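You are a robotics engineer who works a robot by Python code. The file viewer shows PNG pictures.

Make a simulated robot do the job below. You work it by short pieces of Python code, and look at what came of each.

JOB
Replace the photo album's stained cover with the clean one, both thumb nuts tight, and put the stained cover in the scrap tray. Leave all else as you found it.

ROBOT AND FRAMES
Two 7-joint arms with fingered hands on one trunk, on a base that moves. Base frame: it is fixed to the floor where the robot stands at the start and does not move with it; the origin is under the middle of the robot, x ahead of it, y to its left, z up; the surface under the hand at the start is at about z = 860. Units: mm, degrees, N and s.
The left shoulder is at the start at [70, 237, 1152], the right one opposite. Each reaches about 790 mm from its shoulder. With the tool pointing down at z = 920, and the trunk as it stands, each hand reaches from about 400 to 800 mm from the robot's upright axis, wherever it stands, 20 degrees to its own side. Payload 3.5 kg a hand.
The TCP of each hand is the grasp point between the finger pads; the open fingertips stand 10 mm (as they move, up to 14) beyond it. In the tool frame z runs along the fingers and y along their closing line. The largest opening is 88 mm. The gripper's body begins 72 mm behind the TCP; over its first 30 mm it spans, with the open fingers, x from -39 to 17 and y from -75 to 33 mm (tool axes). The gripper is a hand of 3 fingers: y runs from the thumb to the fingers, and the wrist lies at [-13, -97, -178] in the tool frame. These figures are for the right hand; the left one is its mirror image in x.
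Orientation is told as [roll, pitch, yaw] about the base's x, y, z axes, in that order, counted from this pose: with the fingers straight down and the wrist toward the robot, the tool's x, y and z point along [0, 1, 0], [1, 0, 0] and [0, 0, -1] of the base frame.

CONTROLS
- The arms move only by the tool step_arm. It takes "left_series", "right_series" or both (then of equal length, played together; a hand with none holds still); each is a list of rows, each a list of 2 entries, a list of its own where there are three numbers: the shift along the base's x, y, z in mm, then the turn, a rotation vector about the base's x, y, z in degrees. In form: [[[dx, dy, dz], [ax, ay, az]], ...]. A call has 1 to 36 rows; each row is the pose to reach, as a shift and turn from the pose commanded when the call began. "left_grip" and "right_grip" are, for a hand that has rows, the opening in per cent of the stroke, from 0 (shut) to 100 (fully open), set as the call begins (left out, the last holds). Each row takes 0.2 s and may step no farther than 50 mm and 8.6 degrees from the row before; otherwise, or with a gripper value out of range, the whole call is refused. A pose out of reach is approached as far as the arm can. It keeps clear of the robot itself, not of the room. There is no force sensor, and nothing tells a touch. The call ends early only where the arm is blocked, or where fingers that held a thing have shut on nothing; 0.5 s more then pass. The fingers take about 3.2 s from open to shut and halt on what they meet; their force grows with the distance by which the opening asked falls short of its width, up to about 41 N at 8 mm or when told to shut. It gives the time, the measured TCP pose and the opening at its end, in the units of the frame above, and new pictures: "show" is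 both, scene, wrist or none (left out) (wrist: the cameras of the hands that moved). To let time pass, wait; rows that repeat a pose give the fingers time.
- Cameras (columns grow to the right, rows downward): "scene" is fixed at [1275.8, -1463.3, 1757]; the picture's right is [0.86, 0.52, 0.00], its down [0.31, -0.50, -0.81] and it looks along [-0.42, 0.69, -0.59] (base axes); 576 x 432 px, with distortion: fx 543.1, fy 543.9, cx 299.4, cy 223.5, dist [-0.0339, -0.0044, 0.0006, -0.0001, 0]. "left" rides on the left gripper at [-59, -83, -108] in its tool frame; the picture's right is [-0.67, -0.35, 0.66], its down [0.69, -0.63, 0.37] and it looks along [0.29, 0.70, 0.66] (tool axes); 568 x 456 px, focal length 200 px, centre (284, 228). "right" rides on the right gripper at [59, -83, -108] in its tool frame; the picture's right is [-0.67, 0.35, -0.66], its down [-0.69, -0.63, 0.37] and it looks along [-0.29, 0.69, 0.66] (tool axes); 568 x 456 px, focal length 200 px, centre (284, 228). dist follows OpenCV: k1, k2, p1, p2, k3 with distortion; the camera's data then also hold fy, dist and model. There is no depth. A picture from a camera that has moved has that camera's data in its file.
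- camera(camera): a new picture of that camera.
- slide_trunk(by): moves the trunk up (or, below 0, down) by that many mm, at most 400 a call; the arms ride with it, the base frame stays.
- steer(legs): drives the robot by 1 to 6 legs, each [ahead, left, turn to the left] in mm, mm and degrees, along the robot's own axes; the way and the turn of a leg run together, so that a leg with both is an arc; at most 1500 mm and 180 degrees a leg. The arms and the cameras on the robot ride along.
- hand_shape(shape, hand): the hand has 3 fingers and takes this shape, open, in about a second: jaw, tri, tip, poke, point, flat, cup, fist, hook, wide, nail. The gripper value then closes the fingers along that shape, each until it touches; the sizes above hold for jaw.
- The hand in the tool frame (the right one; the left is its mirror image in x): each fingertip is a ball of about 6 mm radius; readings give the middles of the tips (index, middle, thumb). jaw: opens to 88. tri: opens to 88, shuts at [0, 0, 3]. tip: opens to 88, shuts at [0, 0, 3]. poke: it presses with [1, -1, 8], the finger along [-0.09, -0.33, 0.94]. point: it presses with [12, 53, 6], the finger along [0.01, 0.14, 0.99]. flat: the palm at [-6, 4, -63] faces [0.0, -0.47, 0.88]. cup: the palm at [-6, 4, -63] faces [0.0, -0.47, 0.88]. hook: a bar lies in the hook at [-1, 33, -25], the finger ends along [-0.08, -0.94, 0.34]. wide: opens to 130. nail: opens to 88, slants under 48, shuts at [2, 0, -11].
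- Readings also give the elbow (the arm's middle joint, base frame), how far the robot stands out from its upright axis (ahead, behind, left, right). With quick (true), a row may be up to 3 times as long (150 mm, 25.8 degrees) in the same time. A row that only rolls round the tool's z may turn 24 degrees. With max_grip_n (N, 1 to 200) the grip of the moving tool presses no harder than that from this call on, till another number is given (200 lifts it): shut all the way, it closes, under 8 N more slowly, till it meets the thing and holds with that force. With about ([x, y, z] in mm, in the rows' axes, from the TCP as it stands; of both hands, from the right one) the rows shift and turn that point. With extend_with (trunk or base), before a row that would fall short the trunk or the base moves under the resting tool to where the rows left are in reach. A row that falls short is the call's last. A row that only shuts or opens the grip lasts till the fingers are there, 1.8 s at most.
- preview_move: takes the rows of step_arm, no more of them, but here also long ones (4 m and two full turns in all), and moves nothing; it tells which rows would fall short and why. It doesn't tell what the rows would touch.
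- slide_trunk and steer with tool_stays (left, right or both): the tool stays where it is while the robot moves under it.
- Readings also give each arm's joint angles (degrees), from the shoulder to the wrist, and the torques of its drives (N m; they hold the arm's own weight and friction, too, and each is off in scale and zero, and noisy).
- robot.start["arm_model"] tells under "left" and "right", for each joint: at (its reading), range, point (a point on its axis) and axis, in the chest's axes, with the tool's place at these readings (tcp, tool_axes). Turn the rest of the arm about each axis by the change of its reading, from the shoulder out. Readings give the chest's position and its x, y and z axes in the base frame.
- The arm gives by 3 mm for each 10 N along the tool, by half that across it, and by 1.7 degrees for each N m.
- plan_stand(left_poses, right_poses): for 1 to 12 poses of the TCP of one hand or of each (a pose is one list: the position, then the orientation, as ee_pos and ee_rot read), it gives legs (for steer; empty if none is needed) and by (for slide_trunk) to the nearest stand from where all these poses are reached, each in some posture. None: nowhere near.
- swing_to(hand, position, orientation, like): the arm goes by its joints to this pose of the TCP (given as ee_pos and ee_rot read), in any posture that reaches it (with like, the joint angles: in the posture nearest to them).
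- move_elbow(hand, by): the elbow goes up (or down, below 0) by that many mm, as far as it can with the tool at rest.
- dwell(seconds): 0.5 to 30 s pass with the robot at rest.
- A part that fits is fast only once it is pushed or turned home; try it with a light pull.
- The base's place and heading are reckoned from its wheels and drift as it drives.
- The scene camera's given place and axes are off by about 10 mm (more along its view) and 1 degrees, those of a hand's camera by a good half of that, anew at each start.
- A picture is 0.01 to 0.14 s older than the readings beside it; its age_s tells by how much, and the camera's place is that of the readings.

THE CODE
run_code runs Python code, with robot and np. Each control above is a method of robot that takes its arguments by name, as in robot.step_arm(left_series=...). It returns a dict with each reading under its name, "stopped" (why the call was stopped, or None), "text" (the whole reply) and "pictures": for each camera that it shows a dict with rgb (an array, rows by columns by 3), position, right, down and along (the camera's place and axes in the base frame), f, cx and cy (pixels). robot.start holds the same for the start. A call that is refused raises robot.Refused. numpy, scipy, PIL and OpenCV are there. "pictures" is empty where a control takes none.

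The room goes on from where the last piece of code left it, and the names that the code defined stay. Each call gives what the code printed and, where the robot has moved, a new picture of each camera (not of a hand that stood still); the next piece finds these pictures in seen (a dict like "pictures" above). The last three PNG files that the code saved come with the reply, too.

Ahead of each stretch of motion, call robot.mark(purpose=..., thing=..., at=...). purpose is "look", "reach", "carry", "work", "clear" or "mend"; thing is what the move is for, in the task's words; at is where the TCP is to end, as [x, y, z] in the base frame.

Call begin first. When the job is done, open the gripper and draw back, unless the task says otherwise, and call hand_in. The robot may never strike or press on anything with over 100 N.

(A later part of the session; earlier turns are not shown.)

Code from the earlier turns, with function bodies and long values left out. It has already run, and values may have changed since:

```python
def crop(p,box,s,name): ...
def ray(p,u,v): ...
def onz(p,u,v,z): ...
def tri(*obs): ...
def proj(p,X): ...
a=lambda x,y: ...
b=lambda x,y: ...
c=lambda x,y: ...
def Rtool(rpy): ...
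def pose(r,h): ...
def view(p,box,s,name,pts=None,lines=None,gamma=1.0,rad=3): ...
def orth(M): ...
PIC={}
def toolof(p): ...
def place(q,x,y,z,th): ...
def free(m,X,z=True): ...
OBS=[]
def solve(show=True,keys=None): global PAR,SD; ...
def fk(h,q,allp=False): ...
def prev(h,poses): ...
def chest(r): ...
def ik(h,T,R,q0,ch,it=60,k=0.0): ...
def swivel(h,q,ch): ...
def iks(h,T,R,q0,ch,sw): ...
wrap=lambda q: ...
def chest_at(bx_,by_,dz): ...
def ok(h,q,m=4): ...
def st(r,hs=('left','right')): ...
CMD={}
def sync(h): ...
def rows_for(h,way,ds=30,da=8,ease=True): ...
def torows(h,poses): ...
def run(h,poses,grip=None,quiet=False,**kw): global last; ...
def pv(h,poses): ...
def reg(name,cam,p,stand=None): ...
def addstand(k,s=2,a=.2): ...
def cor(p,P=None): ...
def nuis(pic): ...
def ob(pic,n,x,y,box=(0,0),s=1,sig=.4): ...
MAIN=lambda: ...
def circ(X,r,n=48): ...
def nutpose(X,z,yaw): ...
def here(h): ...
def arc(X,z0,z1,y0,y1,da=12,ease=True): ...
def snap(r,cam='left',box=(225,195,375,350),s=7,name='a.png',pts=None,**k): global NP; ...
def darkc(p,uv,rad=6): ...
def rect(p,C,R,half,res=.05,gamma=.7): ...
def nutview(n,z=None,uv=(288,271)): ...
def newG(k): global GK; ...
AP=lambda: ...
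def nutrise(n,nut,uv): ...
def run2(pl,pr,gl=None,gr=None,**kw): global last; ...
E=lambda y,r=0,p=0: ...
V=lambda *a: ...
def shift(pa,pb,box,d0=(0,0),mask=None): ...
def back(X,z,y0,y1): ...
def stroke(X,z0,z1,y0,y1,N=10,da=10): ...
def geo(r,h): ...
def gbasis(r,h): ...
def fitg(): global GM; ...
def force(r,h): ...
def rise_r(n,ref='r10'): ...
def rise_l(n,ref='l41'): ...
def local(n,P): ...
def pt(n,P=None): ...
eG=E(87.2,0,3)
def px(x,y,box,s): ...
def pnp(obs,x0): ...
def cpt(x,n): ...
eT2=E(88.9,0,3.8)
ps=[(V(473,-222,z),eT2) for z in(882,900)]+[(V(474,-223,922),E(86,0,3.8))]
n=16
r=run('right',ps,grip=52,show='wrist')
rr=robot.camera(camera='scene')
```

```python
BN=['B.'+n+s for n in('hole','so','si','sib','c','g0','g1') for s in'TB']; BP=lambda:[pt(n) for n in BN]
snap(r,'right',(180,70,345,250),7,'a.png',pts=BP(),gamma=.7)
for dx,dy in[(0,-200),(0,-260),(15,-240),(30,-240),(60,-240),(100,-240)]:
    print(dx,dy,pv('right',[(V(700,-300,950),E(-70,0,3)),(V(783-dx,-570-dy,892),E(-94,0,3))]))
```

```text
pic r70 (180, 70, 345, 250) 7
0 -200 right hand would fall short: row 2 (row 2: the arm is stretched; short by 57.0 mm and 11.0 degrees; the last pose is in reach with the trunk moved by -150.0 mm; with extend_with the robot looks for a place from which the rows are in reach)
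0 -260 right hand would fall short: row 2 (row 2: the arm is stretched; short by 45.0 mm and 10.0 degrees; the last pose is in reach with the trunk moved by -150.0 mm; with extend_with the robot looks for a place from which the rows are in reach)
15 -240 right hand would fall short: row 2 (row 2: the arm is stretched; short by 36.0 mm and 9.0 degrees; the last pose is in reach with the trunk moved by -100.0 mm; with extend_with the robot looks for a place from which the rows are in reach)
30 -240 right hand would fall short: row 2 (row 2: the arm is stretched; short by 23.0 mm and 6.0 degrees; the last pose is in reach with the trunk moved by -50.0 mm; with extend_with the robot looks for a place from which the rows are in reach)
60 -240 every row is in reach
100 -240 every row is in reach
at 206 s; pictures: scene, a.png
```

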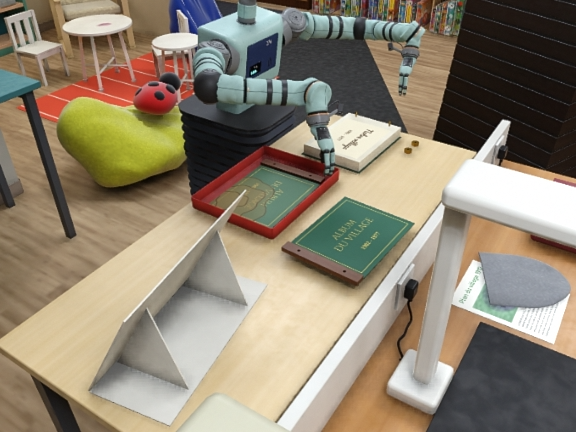

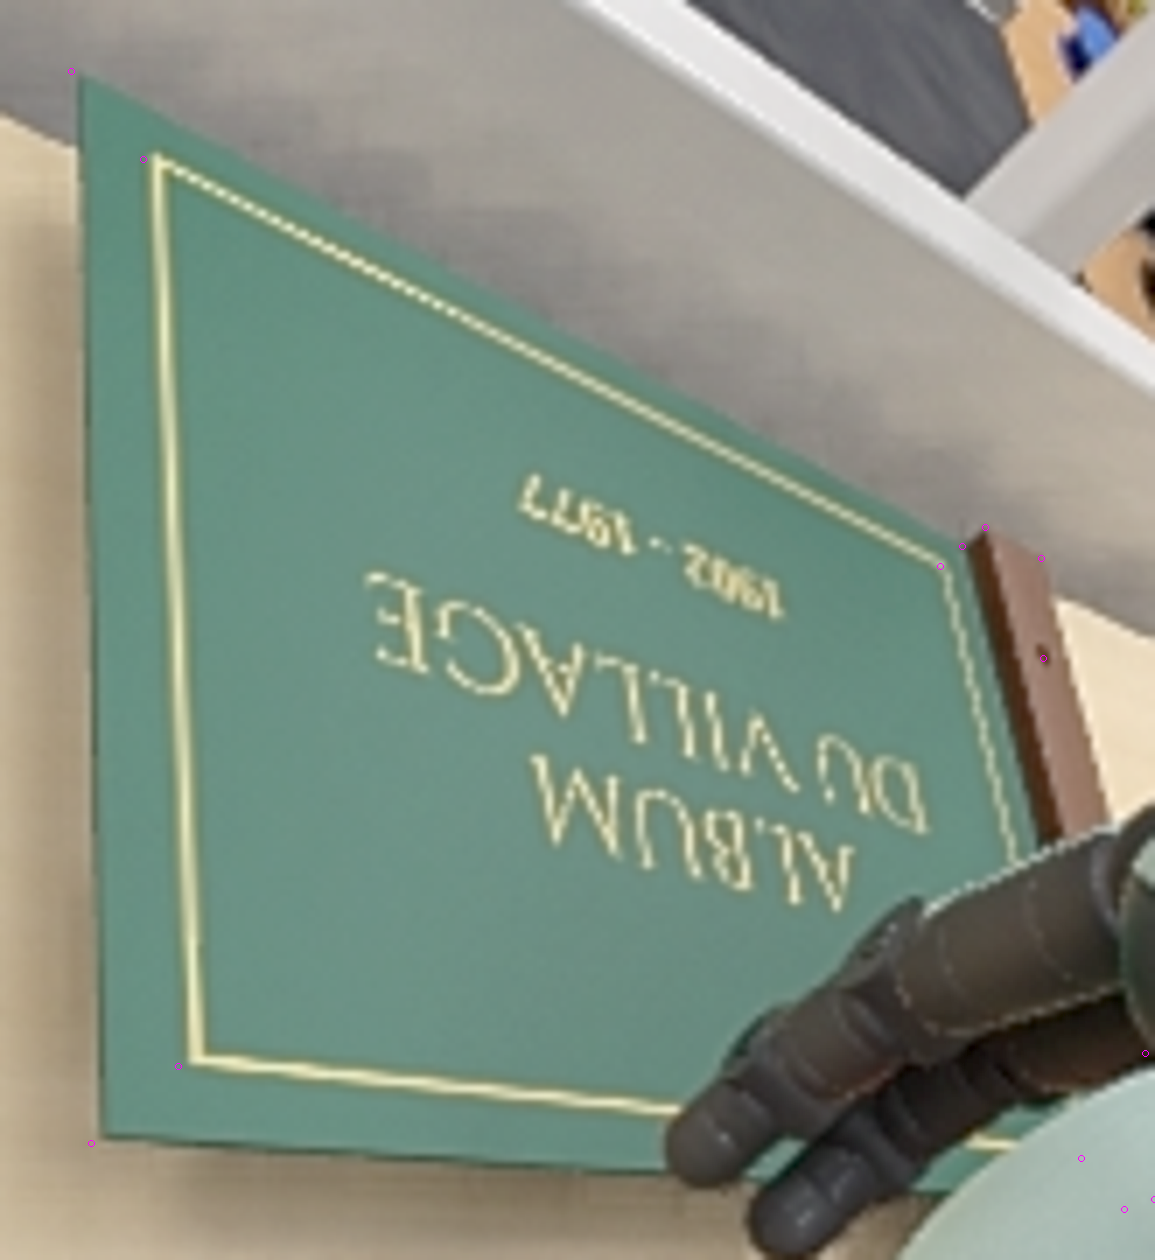

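```python
for n,x,y in[('g1B',155,158),('cB',80,72),('g1T',196,1058),('cT',103,1135),('g0B',946,566),('holeB',1044,655),('siB',986,530),('soB',1040,558)]: ob('r70','B.'+n,x,y,(180,70),7)
last=robot.steer(legs=[[8,-265,0]]); st(last); STAND=2; addstand(2,3,.3)
if not last['stopped']:
    last=robot.slide_trunk(by=-160,tool_stays='both'); st(last); print(last['chest axes'],last['stands out'],last['trunk travel left (down, up)'])
sync('left');sync('right')
```

```text
t 208.7 stopped None base [74.2, -201.1, 0.1] chest [88.7, -204.2, 1148.2]
left [608.1, 72.3, 976.2] [-0.2, 0.5, -70.0] gap 37.2 q [57.6, 68.0, -35.4, 88.2, 130.4, -88.2, -17.4] el [318.9, 276.2, 1104.5] 
   tips [[-4.4, 24.5, 3.4], [8.3, 25.4, 3.1], [-0.6, -25.5, 2.2]] tq [11.42, 7.67, 5.98, 0.73, 0.25, 0.31, -0.01]
right [647.5, -562.4, 979.6] [-0.1, 3.2, -45.3] gap 46.6 q [84.4, 74.7, -74.4, 96.6, 92.6, -99.2, 119.9] el [336.5, -667.7, 1192.3] 
   tips [[4.8, 29.5, 3.7], [-9.3, 29.2, 3.0], [-0.4, -29.2, 2.3]] tq [12.96, 7.07, 5.76, -0.92, -0.39, -0.06, 0.32]
t 211.8 stopped None base [74.2, -200.9, 0.1] chest [162.8, -202.6, 967.2]
left [607.1, 75.4, 977.8] [-0.2, 0.4, -70.0] gap 37.2 q [87.6, 87.3, -29.3, 97.0, 154.7, -106.7, 5.3] el [368.5, 293.5, 1010.0] 
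   tips [[-4.4, 24.5, 3.4], [8.3, 25.4, 3.1], [-0.6, -25.5, 2.2]] tq [8.65, 5.44, 4.99, -1.13, 0.13, 0.4, -0.02]
right [646.8, -561.4, 981.4] [-0.1, 3.0, -45.3] gap 46.6 q [118.9, 90.1, -66.6, 104.1, 126.4, -133.0, 129.8] el [365.3, -681.5, 1069.7] 
   tips [[4.8, 29.5, 3.7], [-9.3, 29.2, 3.0], [-0.4, -29.2, 2.3]] tq [9.71, 1.39, 5.04, -2.49, -0.5, -0.09, 0.31]
[[0.9212, -0.0001, -0.3891], [0.0001, 1.0, -0.0001], [0.3891, 0.0001, 0.9212]] [618.0, 263.0, 563.0, 548.0] [-65.0, 389.0]
at 212 s; pictures: scene, right, left
```

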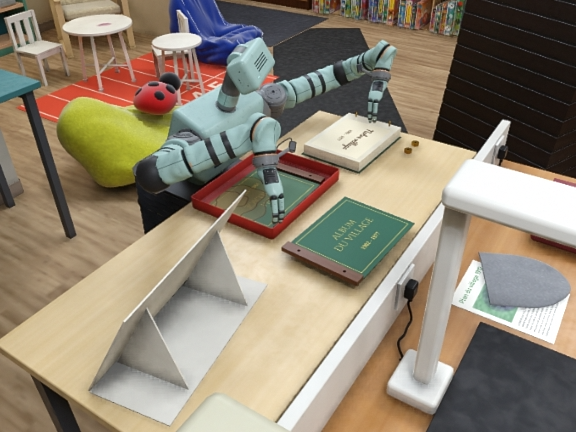

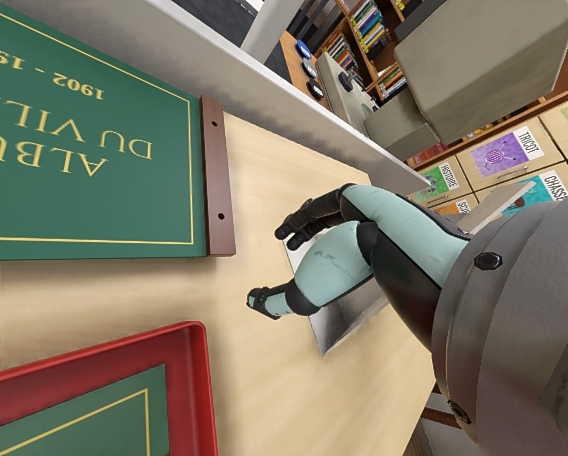

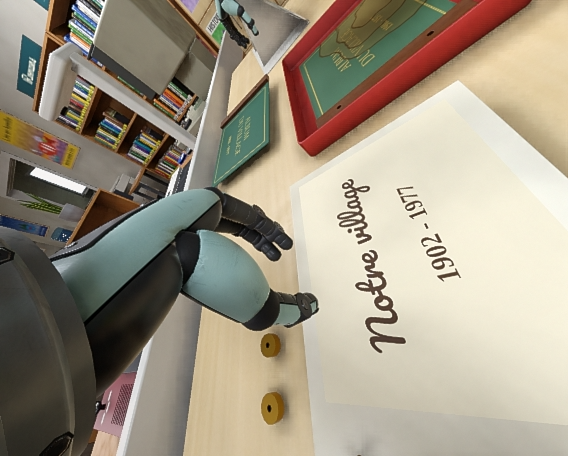

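```python
r=dict(last,pictures=seen); snap(r,'right',(170,85,250,265),7,'a.png',pts=BP(),gamma=.7); snap(r,'left',(245,325,300,430),8,'b.png',pts=[pt('N.n1'),pt('N.n2')])
ch=chest(last);sw=swivel('right',last['right_joint angles'],ch)[0];print(sw)
way=[(V(715,-565,945),E(-62,0,3)),(V(770,-570,922),E(-85,0,3)),(V(783,-571,915),E(-94,0,3))]
for s_ in(sw,sw+20):
  q=last['right_joint angles']
  for p,e in way+[(V(783,-571,892),E(-94,0,3)),(V(783,-571,940),E(-94,0,3))]:
    q,er,el=iks('right',p,Rtool(e),q,ch,s_);print(p,e,q.round(0),round(er),el.round(0))
print(pv('right',rows_for('right',way)+[(V(783,-571,892),E(-94,0,3))]))
```

```text
pic r71 (170, 85, 250, 265) 7
pic l72 (245, 325, 300, 430) 8
-1.6384030140023367
[ 715. -565.  945.] [  0.   3. -62.] [ 114.   76.  -67.   86.  120. -139.  143.] 0 [ 430. -643. 1048.]
[ 770. -570.  922.] [  0.   3. -85.] [ 116.   59.  -71.   56.  119. -146.  157.] 0 [ 485. -573. 1037.]
[ 783. -571.  915.] [  0.   3. -94.] [ 117.   51.  -73.   42.  118. -147.  160.] 0 [ 502. -538. 1035.]
[ 783. -571.  892.] [  0.   3. -94.] [ 114.   52.  -72.   45.  117. -145.  161.] 0 [ 501. -546. 1022.]
[ 783. -571.  940.] [  0.   3. -94.] [ 120.   50.  -74.   37.  119. -148.  158.] 0 [ 502. -526. 1048.]
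[ 715. -565.  945.] [  0.   3. -62.] [ 138.   77. -104.   86.  120. -115.  132.] 0 [ 411. -630. 1110.]
[ 770. -570.  922.] [  0.   3. -85.] [ 127.   60.  -97.   57.  125. -128.  148.] 0 [ 476. -566. 1077.]
[ 783. -571.  915.] [  0.   3. -94.] [ 125.   52.  -96.   42.  127. -133.  152.] 0 [ 496. -533. 1062.]
[ 783. -571.  892.] [  0.   3. -94.] [ 123.   53.  -95.   45.  126. -130.  154.] 0 [ 496. -541. 1053.]
[ 783. -571.  940.] [  0.   3. -94.] [ 127.   50.  -97.   37.  129. -135.  151.] 0 [ 496. -522. 1072.]
every row is in reach
at 212 s; pictures: scene, a.png, b.png
```

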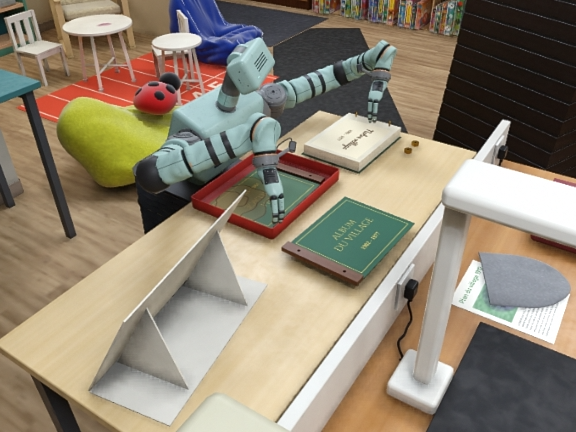

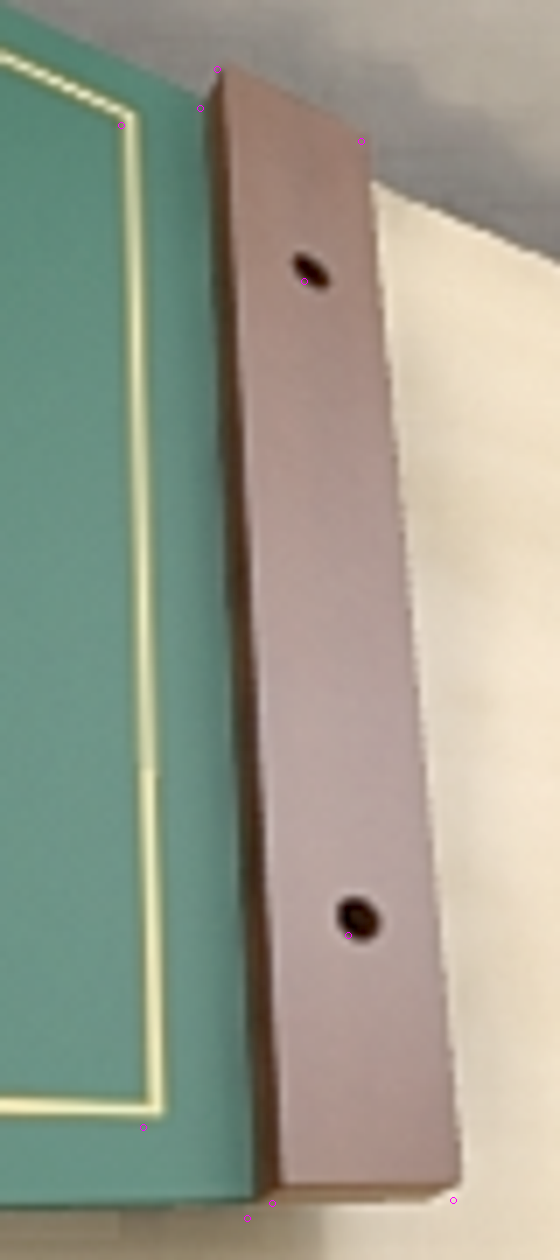

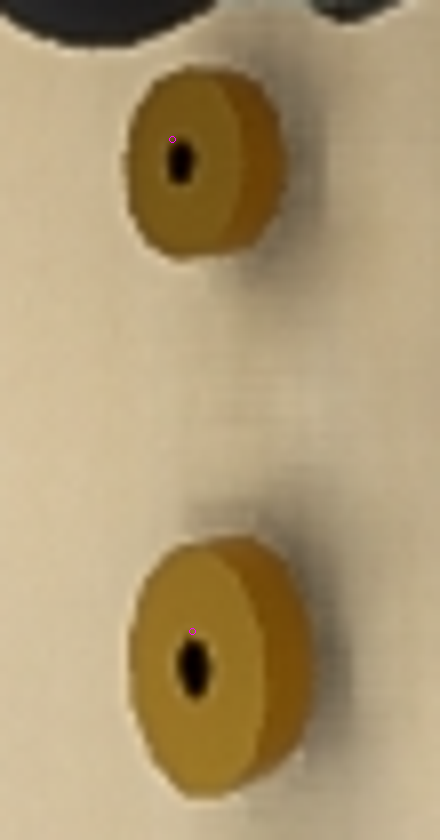

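```python
L71=[('g0B',131,117),('siB',224,63),('soB',368,137),('holeB',311,271),('holeT',358,919),('g0T',155,1107),('siT',279,1187),('soT',463,1182)]
x=pnp([('r71',n)+px(x_,y_,(170,85),7) for n,x_,y_ in L71],[783,-570,885,0,0,176])
eB=E(x[5]-270,0,3.5)
way=[(V(715,-565,945),E(-62,0,3)),(V(770,-570,922),E(-85,0,3.3)),(V(x[0]+1,x[1],912),eB)]
r=run('right',rows_for('right',way,da=7.5),show='wrist');force(r,'right')
n=snap(r,'right',(105,130,235,230),9,'a.png',pts=BP(),gamma=.7);view(cor(PIC[n]),(295,290,375,380),10,'b.png',BP(),gamma=.7)
```

```text
pose [785.57, -571.19, 886.53, -0.03, -0.46, 175.78] rms 0.21
t 213.9 stopped None base [74.2, -200.9, 0.1] chest [163.2, -201.0, 966.4]
right [788.0, -570.9, 911.8] [-0.1, 3.3, -94.3] gap 46.7 q [120.7, 51.7, -83.4, 40.6, 121.8, -139.3, 155.2] el [497.8, -534.0, 1048.2] 
   tips [[4.8, 29.5, 3.7], [-9.3, 29.2, 3.0], [-0.4, -29.2, 2.3]] tq [16.96, 4.77, 3.25, -0.79, -0.46, -0.11, 0.37]
   cmd [ 786.6 -571.2  912. ] err [ 1.4  0.3 -0.2]
F on hand [-1.   0.3 -0.6] tool [-1.  -0.2  0.6] Mz -0.08
pic r73 (105, 130, 235, 230) 9
at 214 s; pictures: scene, right, a.png, b.png
```

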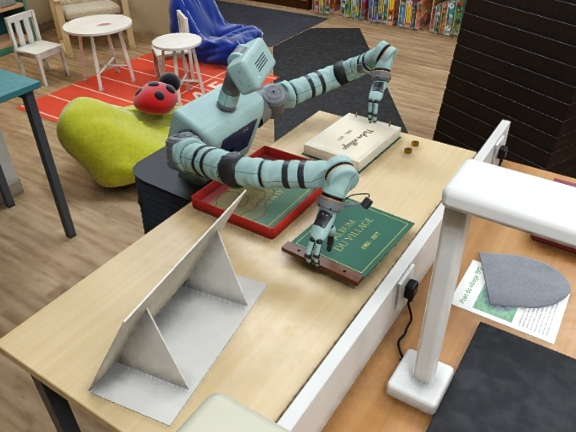

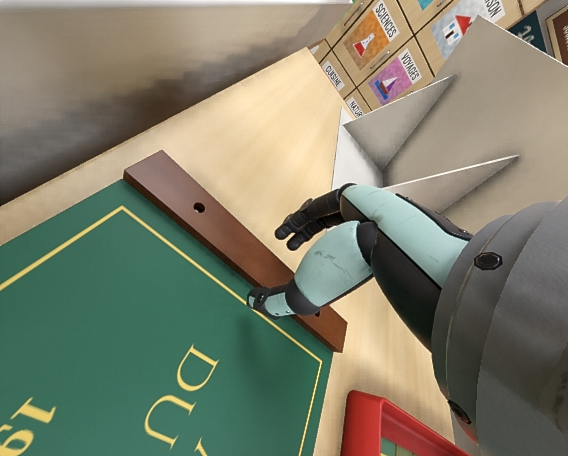

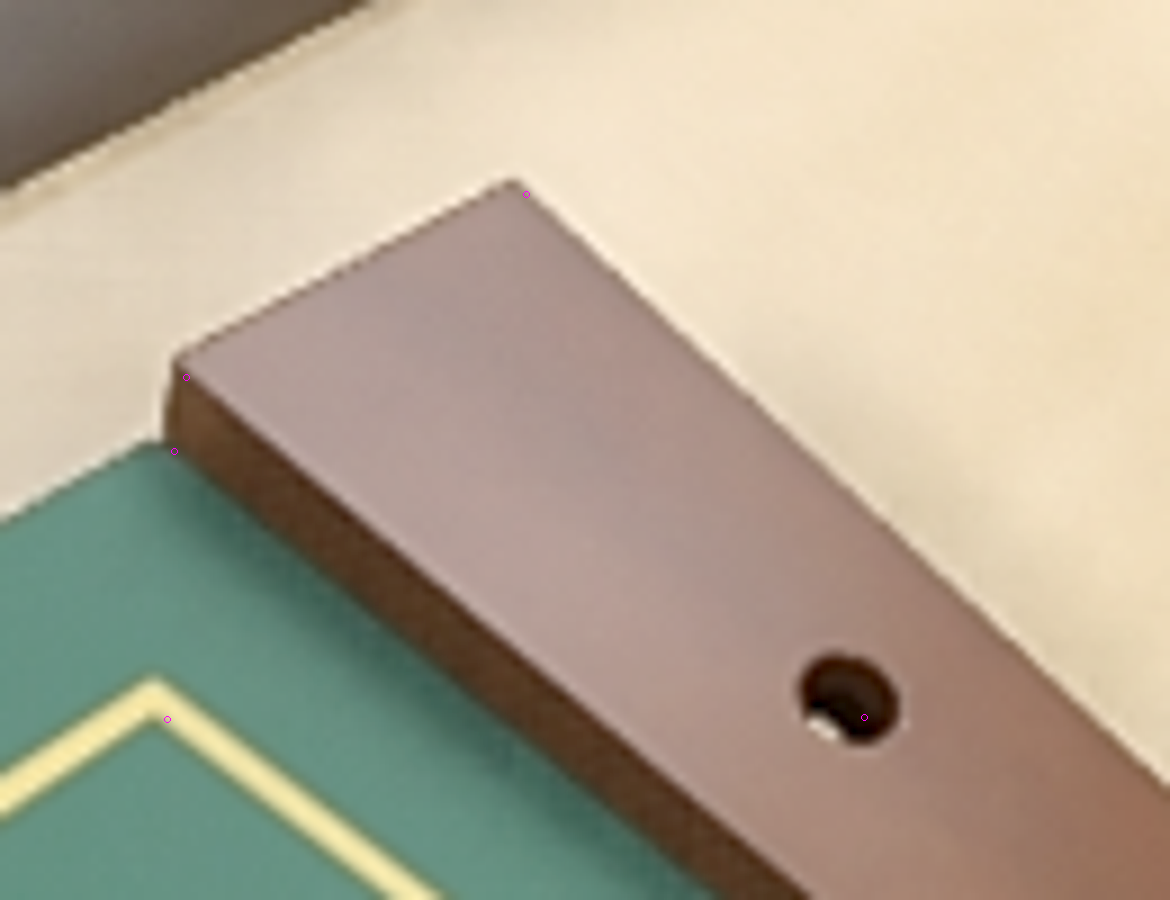

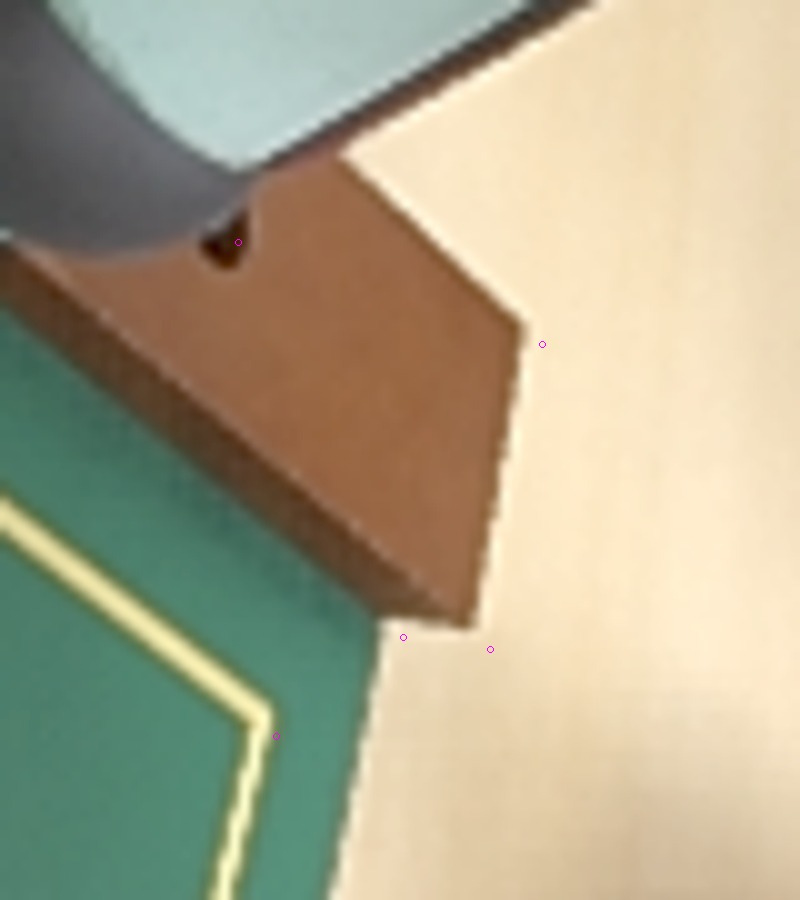

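```python
def intool(L): return pnp([('toolright',n,u,v) for n,u,v in L],[0,0,20,180,0,180])
a56=intool([(o[1][3:],o[2],o[3]) for o in OBS if o[0]=='r56' and o[1][0]=='G'])
L73=[(n,)+px(x_,y_,(105,130),9) for n,x_,y_ in[('g0B',152,698),('siB',173,358),('soB',514,177),('sibB',162,440),('holeB',849,699)]]+[(n,)+px(x_,y_,(295,290),10) for n,x_,y_ in[('g0T',262,718),('siT',473,629),('soT',526,323),('sibT',383,619)]]
a73=intool(L73)
x=pnp([('r73',)+l for l in L73],[783,-570,885,0,0,176])
d=Rtool(eB)@(a73[:3]-a56[:3]+Rtool(eG).T@V(1.0,-.4,-23.6)); print('move',d)
pB=CMD['right'][0]+d; eB=E(eB[2]-(a73[5]-a56[5]),0,3.5); print(pB,eB)
```

```text
pose [-2.15, 1.05, 31.62, 183.43, -0.21, 179.85] rms 0.34
pose [-2.34, 2.64, 27.22, 183.08, -0.08, 179.69] rms 0.25
pose [784.97, -570.85, 884.39, -0.41, 0.02, 175.96] rms 0.25
move [ -1.3  -1.2 -19.3]
[ 785.3 -572.4  892.7] [  0.    3.5 -94.1]
at 214 s; pictures: none, as the robot has not moved
```

```python
pB=V(785.3,-572.0,892.4)
r=run('right',[(pB+V(0,0,11),eB),(pB+V(0,0,4),eB),(pB,eB)],grip=46,show='wrist');force(r,'right');snap(r,'right',(150,170,350,350),6,'c.png',pts=BP())
robot.mark(purpose='work',thing='clean cover',at=[785,-572,892])
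r=run('right',[(pB,eB)]*2,grip=0,max_grip_n=200,show='wrist');force(r,'right');snap(r,'right',(150,170,350,350),6,'a.png',pts=BP())
```

```text
t 214.8 stopped None base [74.2, -200.9, 0.1] chest [162.8, -200.9, 966.6]
right [787.1, -571.9, 892.9] [0.0, 3.2, -94.2] gap 39.5 q [118.7, 53.1, -83.5, 44.5, 120.9, -137.1, 156.5] el [494.8, -540.1, 1037.1] 
   tips [[5.0, 26.8, 4.5], [-8.7, 26.4, 2.4], [0.9, -25.9, 2.6]] tq [15.04, 4.36, 3.54, -1.31, -0.12, -0.03, 0.17]
   cmd [ 785.3 -572.   892.4] err [1.8 0.1 0.5]
F on hand [1.1 0.1 2.4] tool [ 1.1 -0.3 -2.4] Mz -0.22
pic r74 (150, 170, 350, 350) 6
t 217.5 stopped None base [74.2, -200.9, 0.1] chest [163.0, -201.0, 966.8]
right [786.6, -569.1, 893.4] [0.1, 3.5, -94.1] gap 18.6 q [118.8, 53.0, -83.4, 44.3, 121.0, -137.1, 156.4] el [490.7, -544.0, 1038.8] 
   tips [[5.4, 20.5, 3.6], [-8.7, 20.1, 2.9], [-0.2, -15.4, 2.9]] tq [13.42, 4.93, 2.18, -1.51, -0.49, -0.19, 0.35]
   cmd [ 785.3 -572.   892.4] err [1.3 2.9 1. ]
F on hand [-0.8  3.1  4.9] tool [-1.  -3.3 -4.7] Mz -0.09
pic r75 (150, 170, 350, 350) 6
at 218 s; pictures: scene, right, c.png, a.png
```

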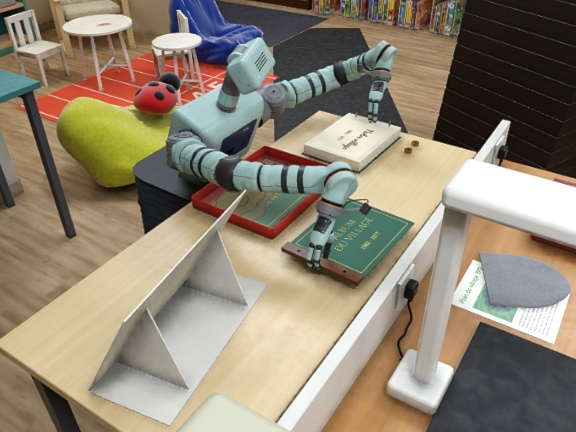

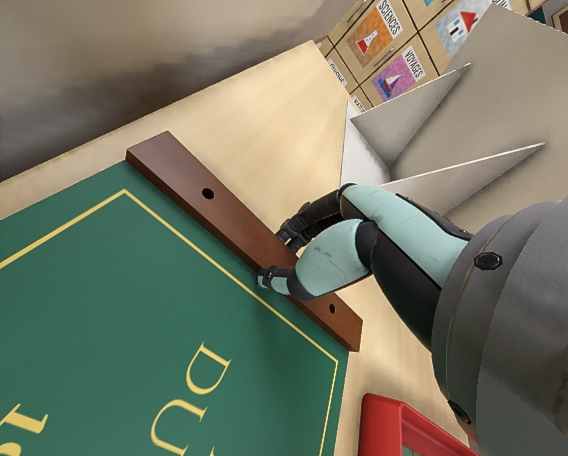

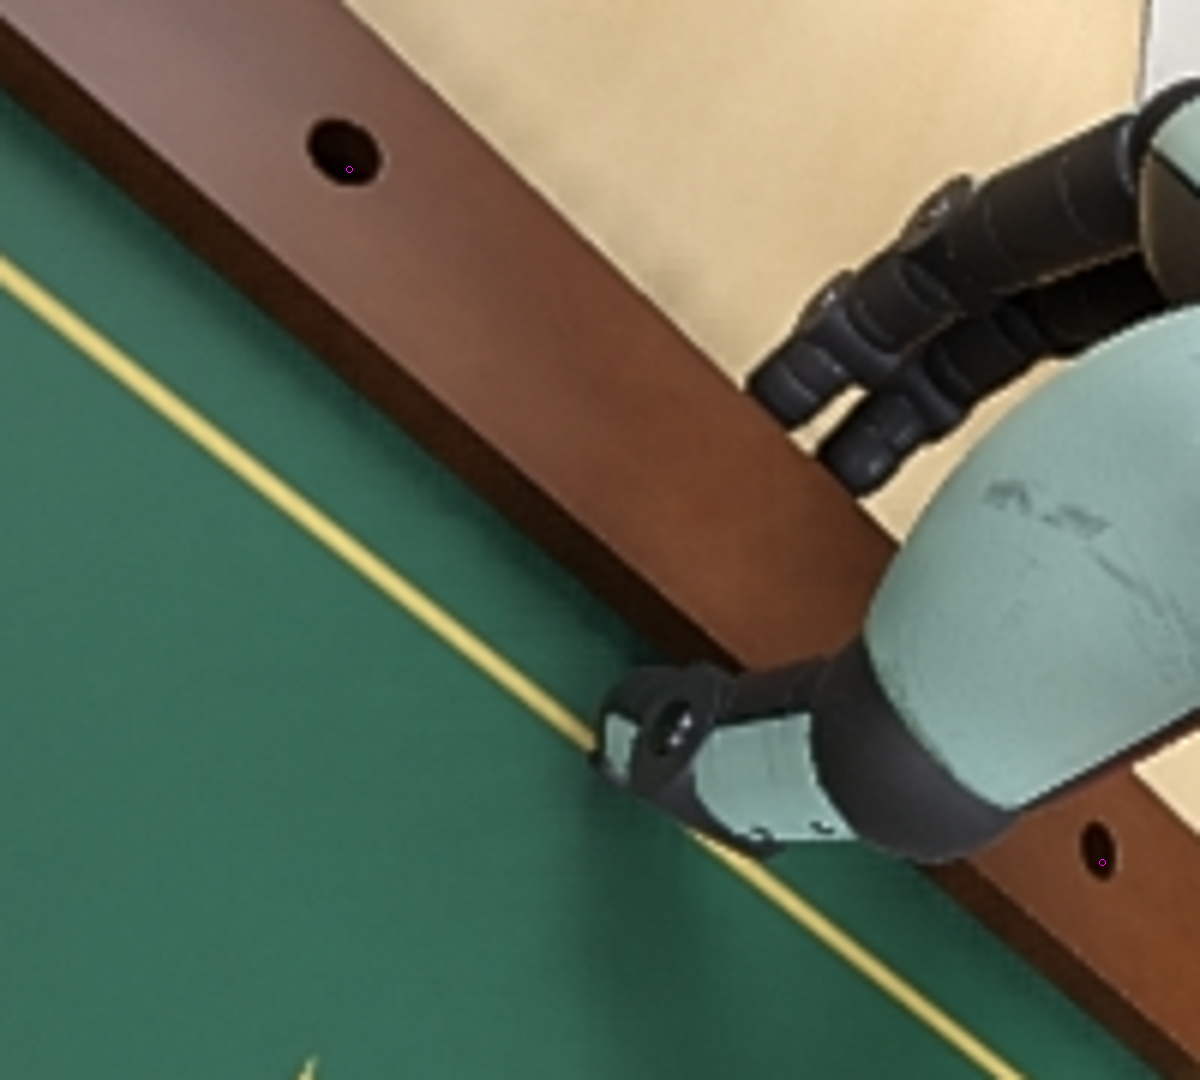

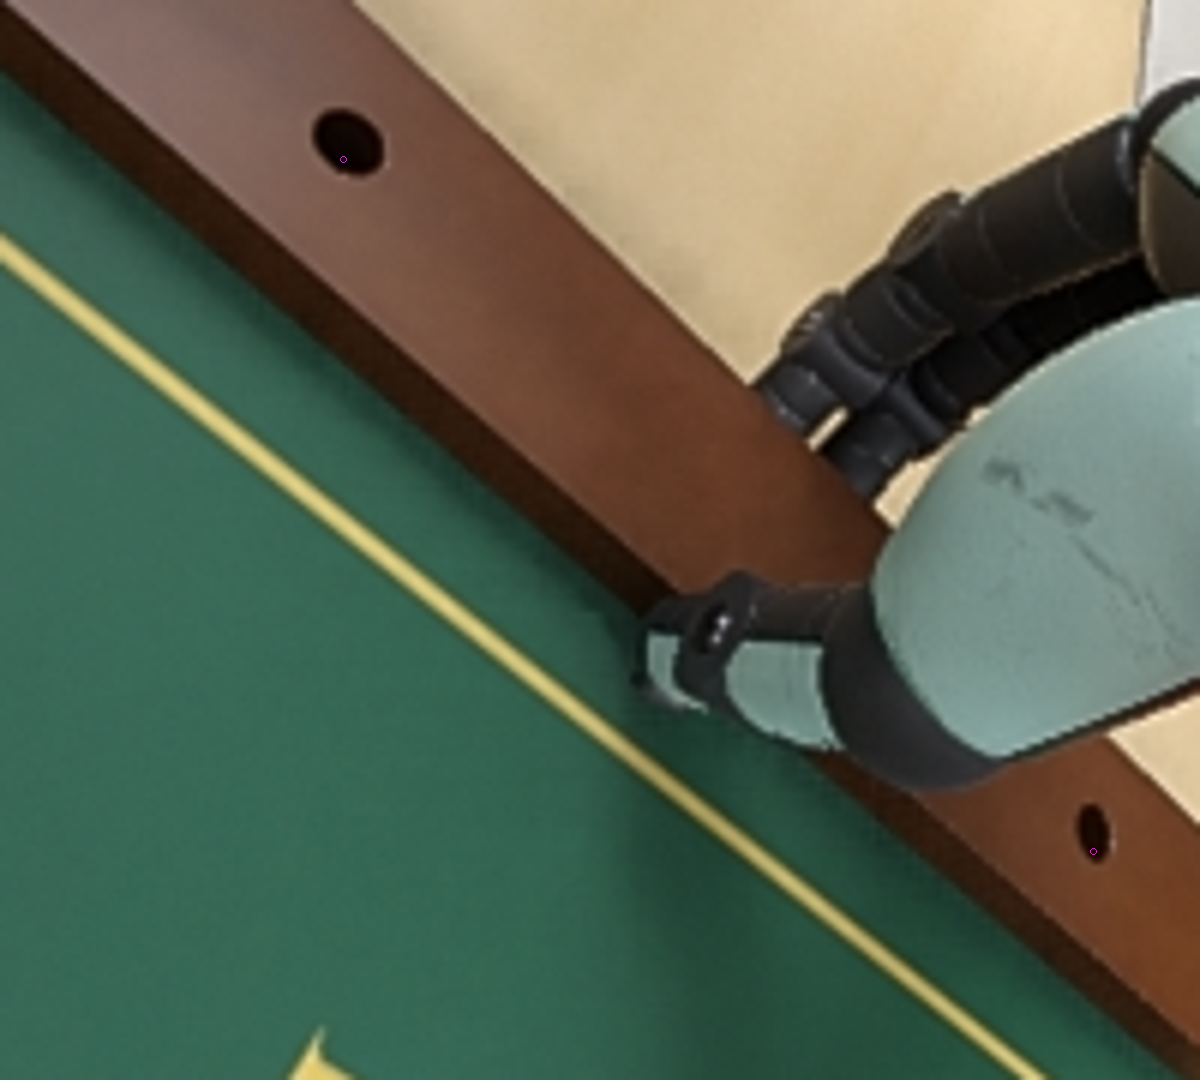

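```python
robot.mark(purpose='carry',thing='clean cover',at=[555,190,909])
ps=[(pB+V(0,0,3),eB),(pB+V(0,0,9),eB),(pB+V(-1,0,19),eB),(pB+V(-3,1,30),eB)]
r=run('right',ps,show='wrist');force(r,'right');n=snap(r,'right',(100,110,400,420),4,'a.png',pts=BP())
rr=robot.camera(camera='scene');snap(rr,'scene',(260,160,430,300),7,'c.png',pts=BP())
```

```text
t 219.5 stopped None base [74.2, -200.9, 0.1] chest [164.1, -201.7, 967.5]
right [783.4, -572.1, 919.9] [0.1, 3.3, -94.2] gap 18.1 q [121.7, 53.5, -83.9, 43.7, 124.2, -141.3, 157.8] el [492.0, -541.4, 1056.7] 
   tips [[5.4, 20.5, 3.6], [-8.7, 20.1, 2.9], [-0.2, -15.4, 2.9]] tq [17.66, 4.95, 3.86, -1.68, -0.38, -0.12, 0.32]
   cmd [ 782.3 -571.   922.4] err [ 1.1 -1.1 -2.5]
F on hand [-0.2 -0.2 -1.7] tool [-0.2  0.3  1.7] Mz -0.11
pic r76 (100, 110, 400, 420) 4
pic s77 (260, 160, 430, 300) 7
at 220 s; pictures: scene, right, a.png, c.png
```

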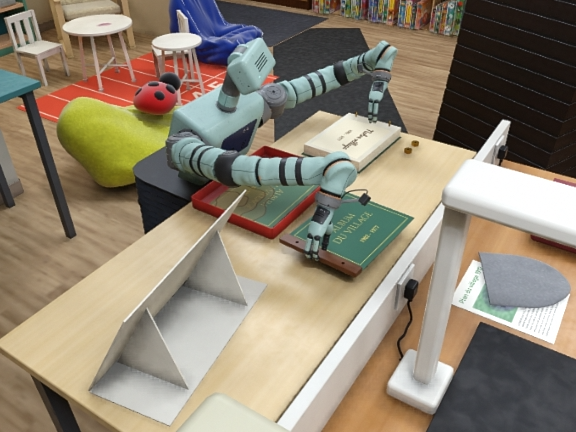

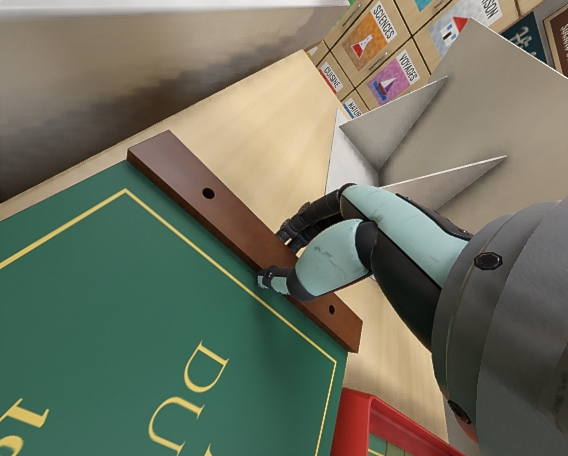

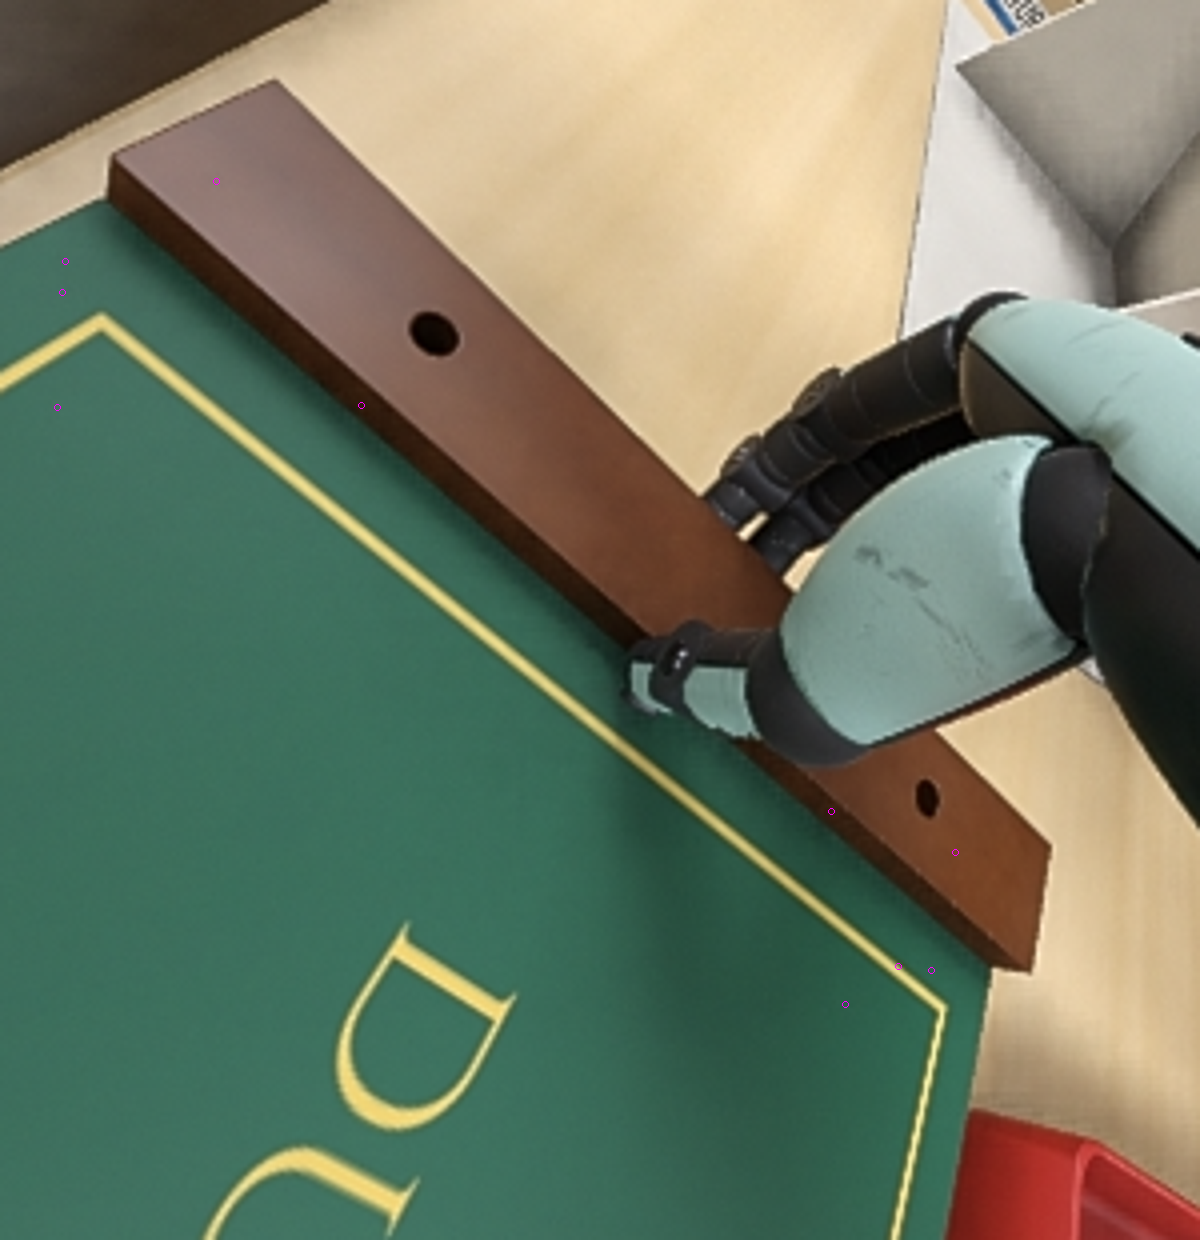

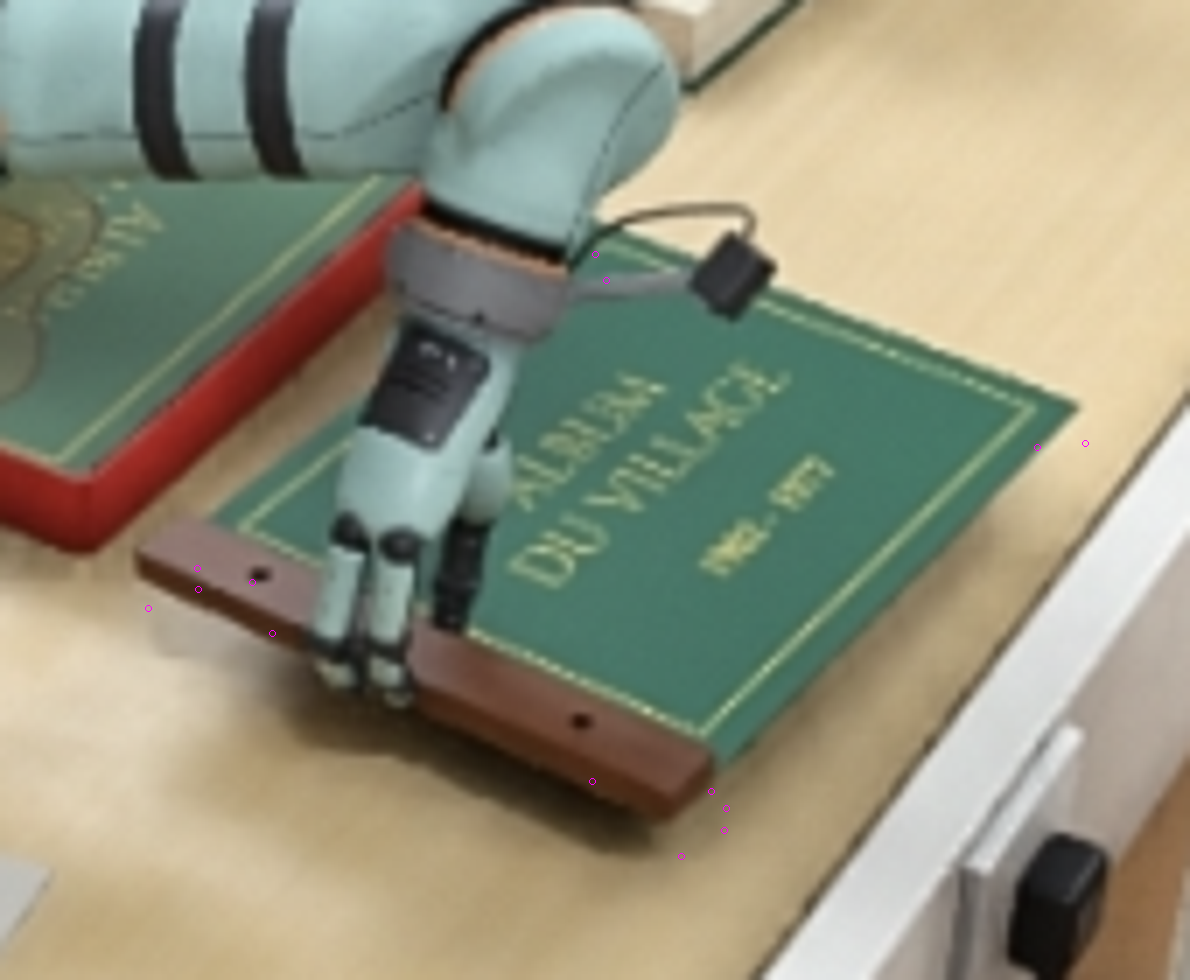

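```python
way=[(V(772,-568,945),E(-91,0,4)),(V(748,-558,965),E(-76,0,4.5)),(V(690,-510,975),E(-25,0,4.5))]
ps=rows_for('right',way,ds=18,da=6);print(pv('right',ps))
r=run('right',ps,show='wrist');force(r,'right');n=snap(r,'right',(100,110,400,420),4,'a.png',pts=BP())
rr=robot.camera(camera='scene');snap(rr,'scene',(180,110,430,300),5,'c.png',pts=BP())
def holes(n): return darkc(PIC[n],(208,193),9),darkc(PIC[n],(331,309),6)
print(holes('r76'),holes(n))
if not r['stopped'] and np.abs(np.array(holes('r76'))-holes(n)).max()<3:
    last=robot.slide_trunk(by=160,tool_stays='both'); st(last)
    if not last['stopped']:
        last=robot.steer(legs=[[-8,265,0]]); st(last); STAND=3
    sync('left');sync('right')
```

```text
every row is in reach
t 223.3 stopped None base [74.2, -200.9, 0.1] chest [163.8, -201.1, 967.5]
right [691.4, -509.9, 973.7] [0.0, 4.5, -25.0] gap 18.0 q [115.8, 82.2, -63.2, 97.5, 118.0, -118.4, 104.6] el [398.6, -662.8, 1061.2] 
   tips [[5.2, 19.5, 3.0], [-8.7, 20.1, 2.9], [-0.2, -15.4, 2.9]] tq [12.63, 3.16, 5.82, -1.92, -0.41, -0.01, 0.4]
   cmd [ 690. -510.  975.] err [ 1.4  0.1 -1.3]
F on hand [ 0.1  0.2 -2.5] tool [0.2 0.2 2.4] Mz -0.01
pic r78 (100, 110, 400, 420) 4
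pic s79 (180, 110, 430, 300) 5
(array([208.1, 193.1]), array([331.3, 309.1])) (array([208.6, 192.5]), array([330.9, 309.7]))
t 226.2 stopped None base [74.2, -200.9, 0.1] chest [87.5, -201.7, 1148.6]
left [607.1, 75.1, 974.7] [-0.3, 0.4, -69.9] gap 37.2 q [57.7, 68.0, -35.7, 88.2, 130.4, -88.0, -17.6] el [324.2, 275.7, 1103.2] 
   tips [[-4.4, 24.5, 3.4], [8.3, 25.4, 3.1], [-0.6, -25.5, 2.2]] tq [11.89, 7.91, 6.09, 1.0, 0.34, 0.23, 0.03]
right [689.8, -510.0, 972.1] [-0.2, 4.8, -25.0] gap 18.7 q [84.0, 66.8, -71.8, 87.6, 89.5, -87.4, 94.7] el [367.4, -641.7, 1178.5] 
   tips [[6.0, 20.0, 3.0], [-8.5, 19.7, 3.1], [1.1, -16.3, 2.5]] tq [15.63, 7.65, 6.56, -0.56, -0.27, 0.01, 0.36]
t 228.7 stopped None base [64.7, 55.9, 0.1] chest [82.0, 58.0, 1149.2]
left [601.1, 333.3, 975.4] [-0.2, 0.5, -70.0] gap 37.2 q [57.7, 68.2, -35.6, 88.3, 130.5, -88.0, -17.5] el [313.1, 533.0, 1104.3] 
   tips [[-4.4, 24.5, 3.4], [8.3, 25.4, 3.1], [-0.6, -25.5, 2.2]] tq [11.96, 7.19, 5.76, 0.49, 0.24, 0.28, 0.01]
right [684.5, -251.3, 973.7] [-0.2, 4.7, -25.0] gap 18.2 q [84.1, 66.8, -71.7, 87.6, 89.5, -87.5, 94.7] el [359.1, -381.6, 1172.5] 
   tips [[3.5, 19.3, 2.9], [-9.2, 21.7, 3.8], [-2.4, -14.3, 3.0]] tq [14.81, 7.95, 6.72, -1.14, -0.35, 0.09, 0.3]
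at 229 s; pictures: scene, right, left, a.png, c.png
```

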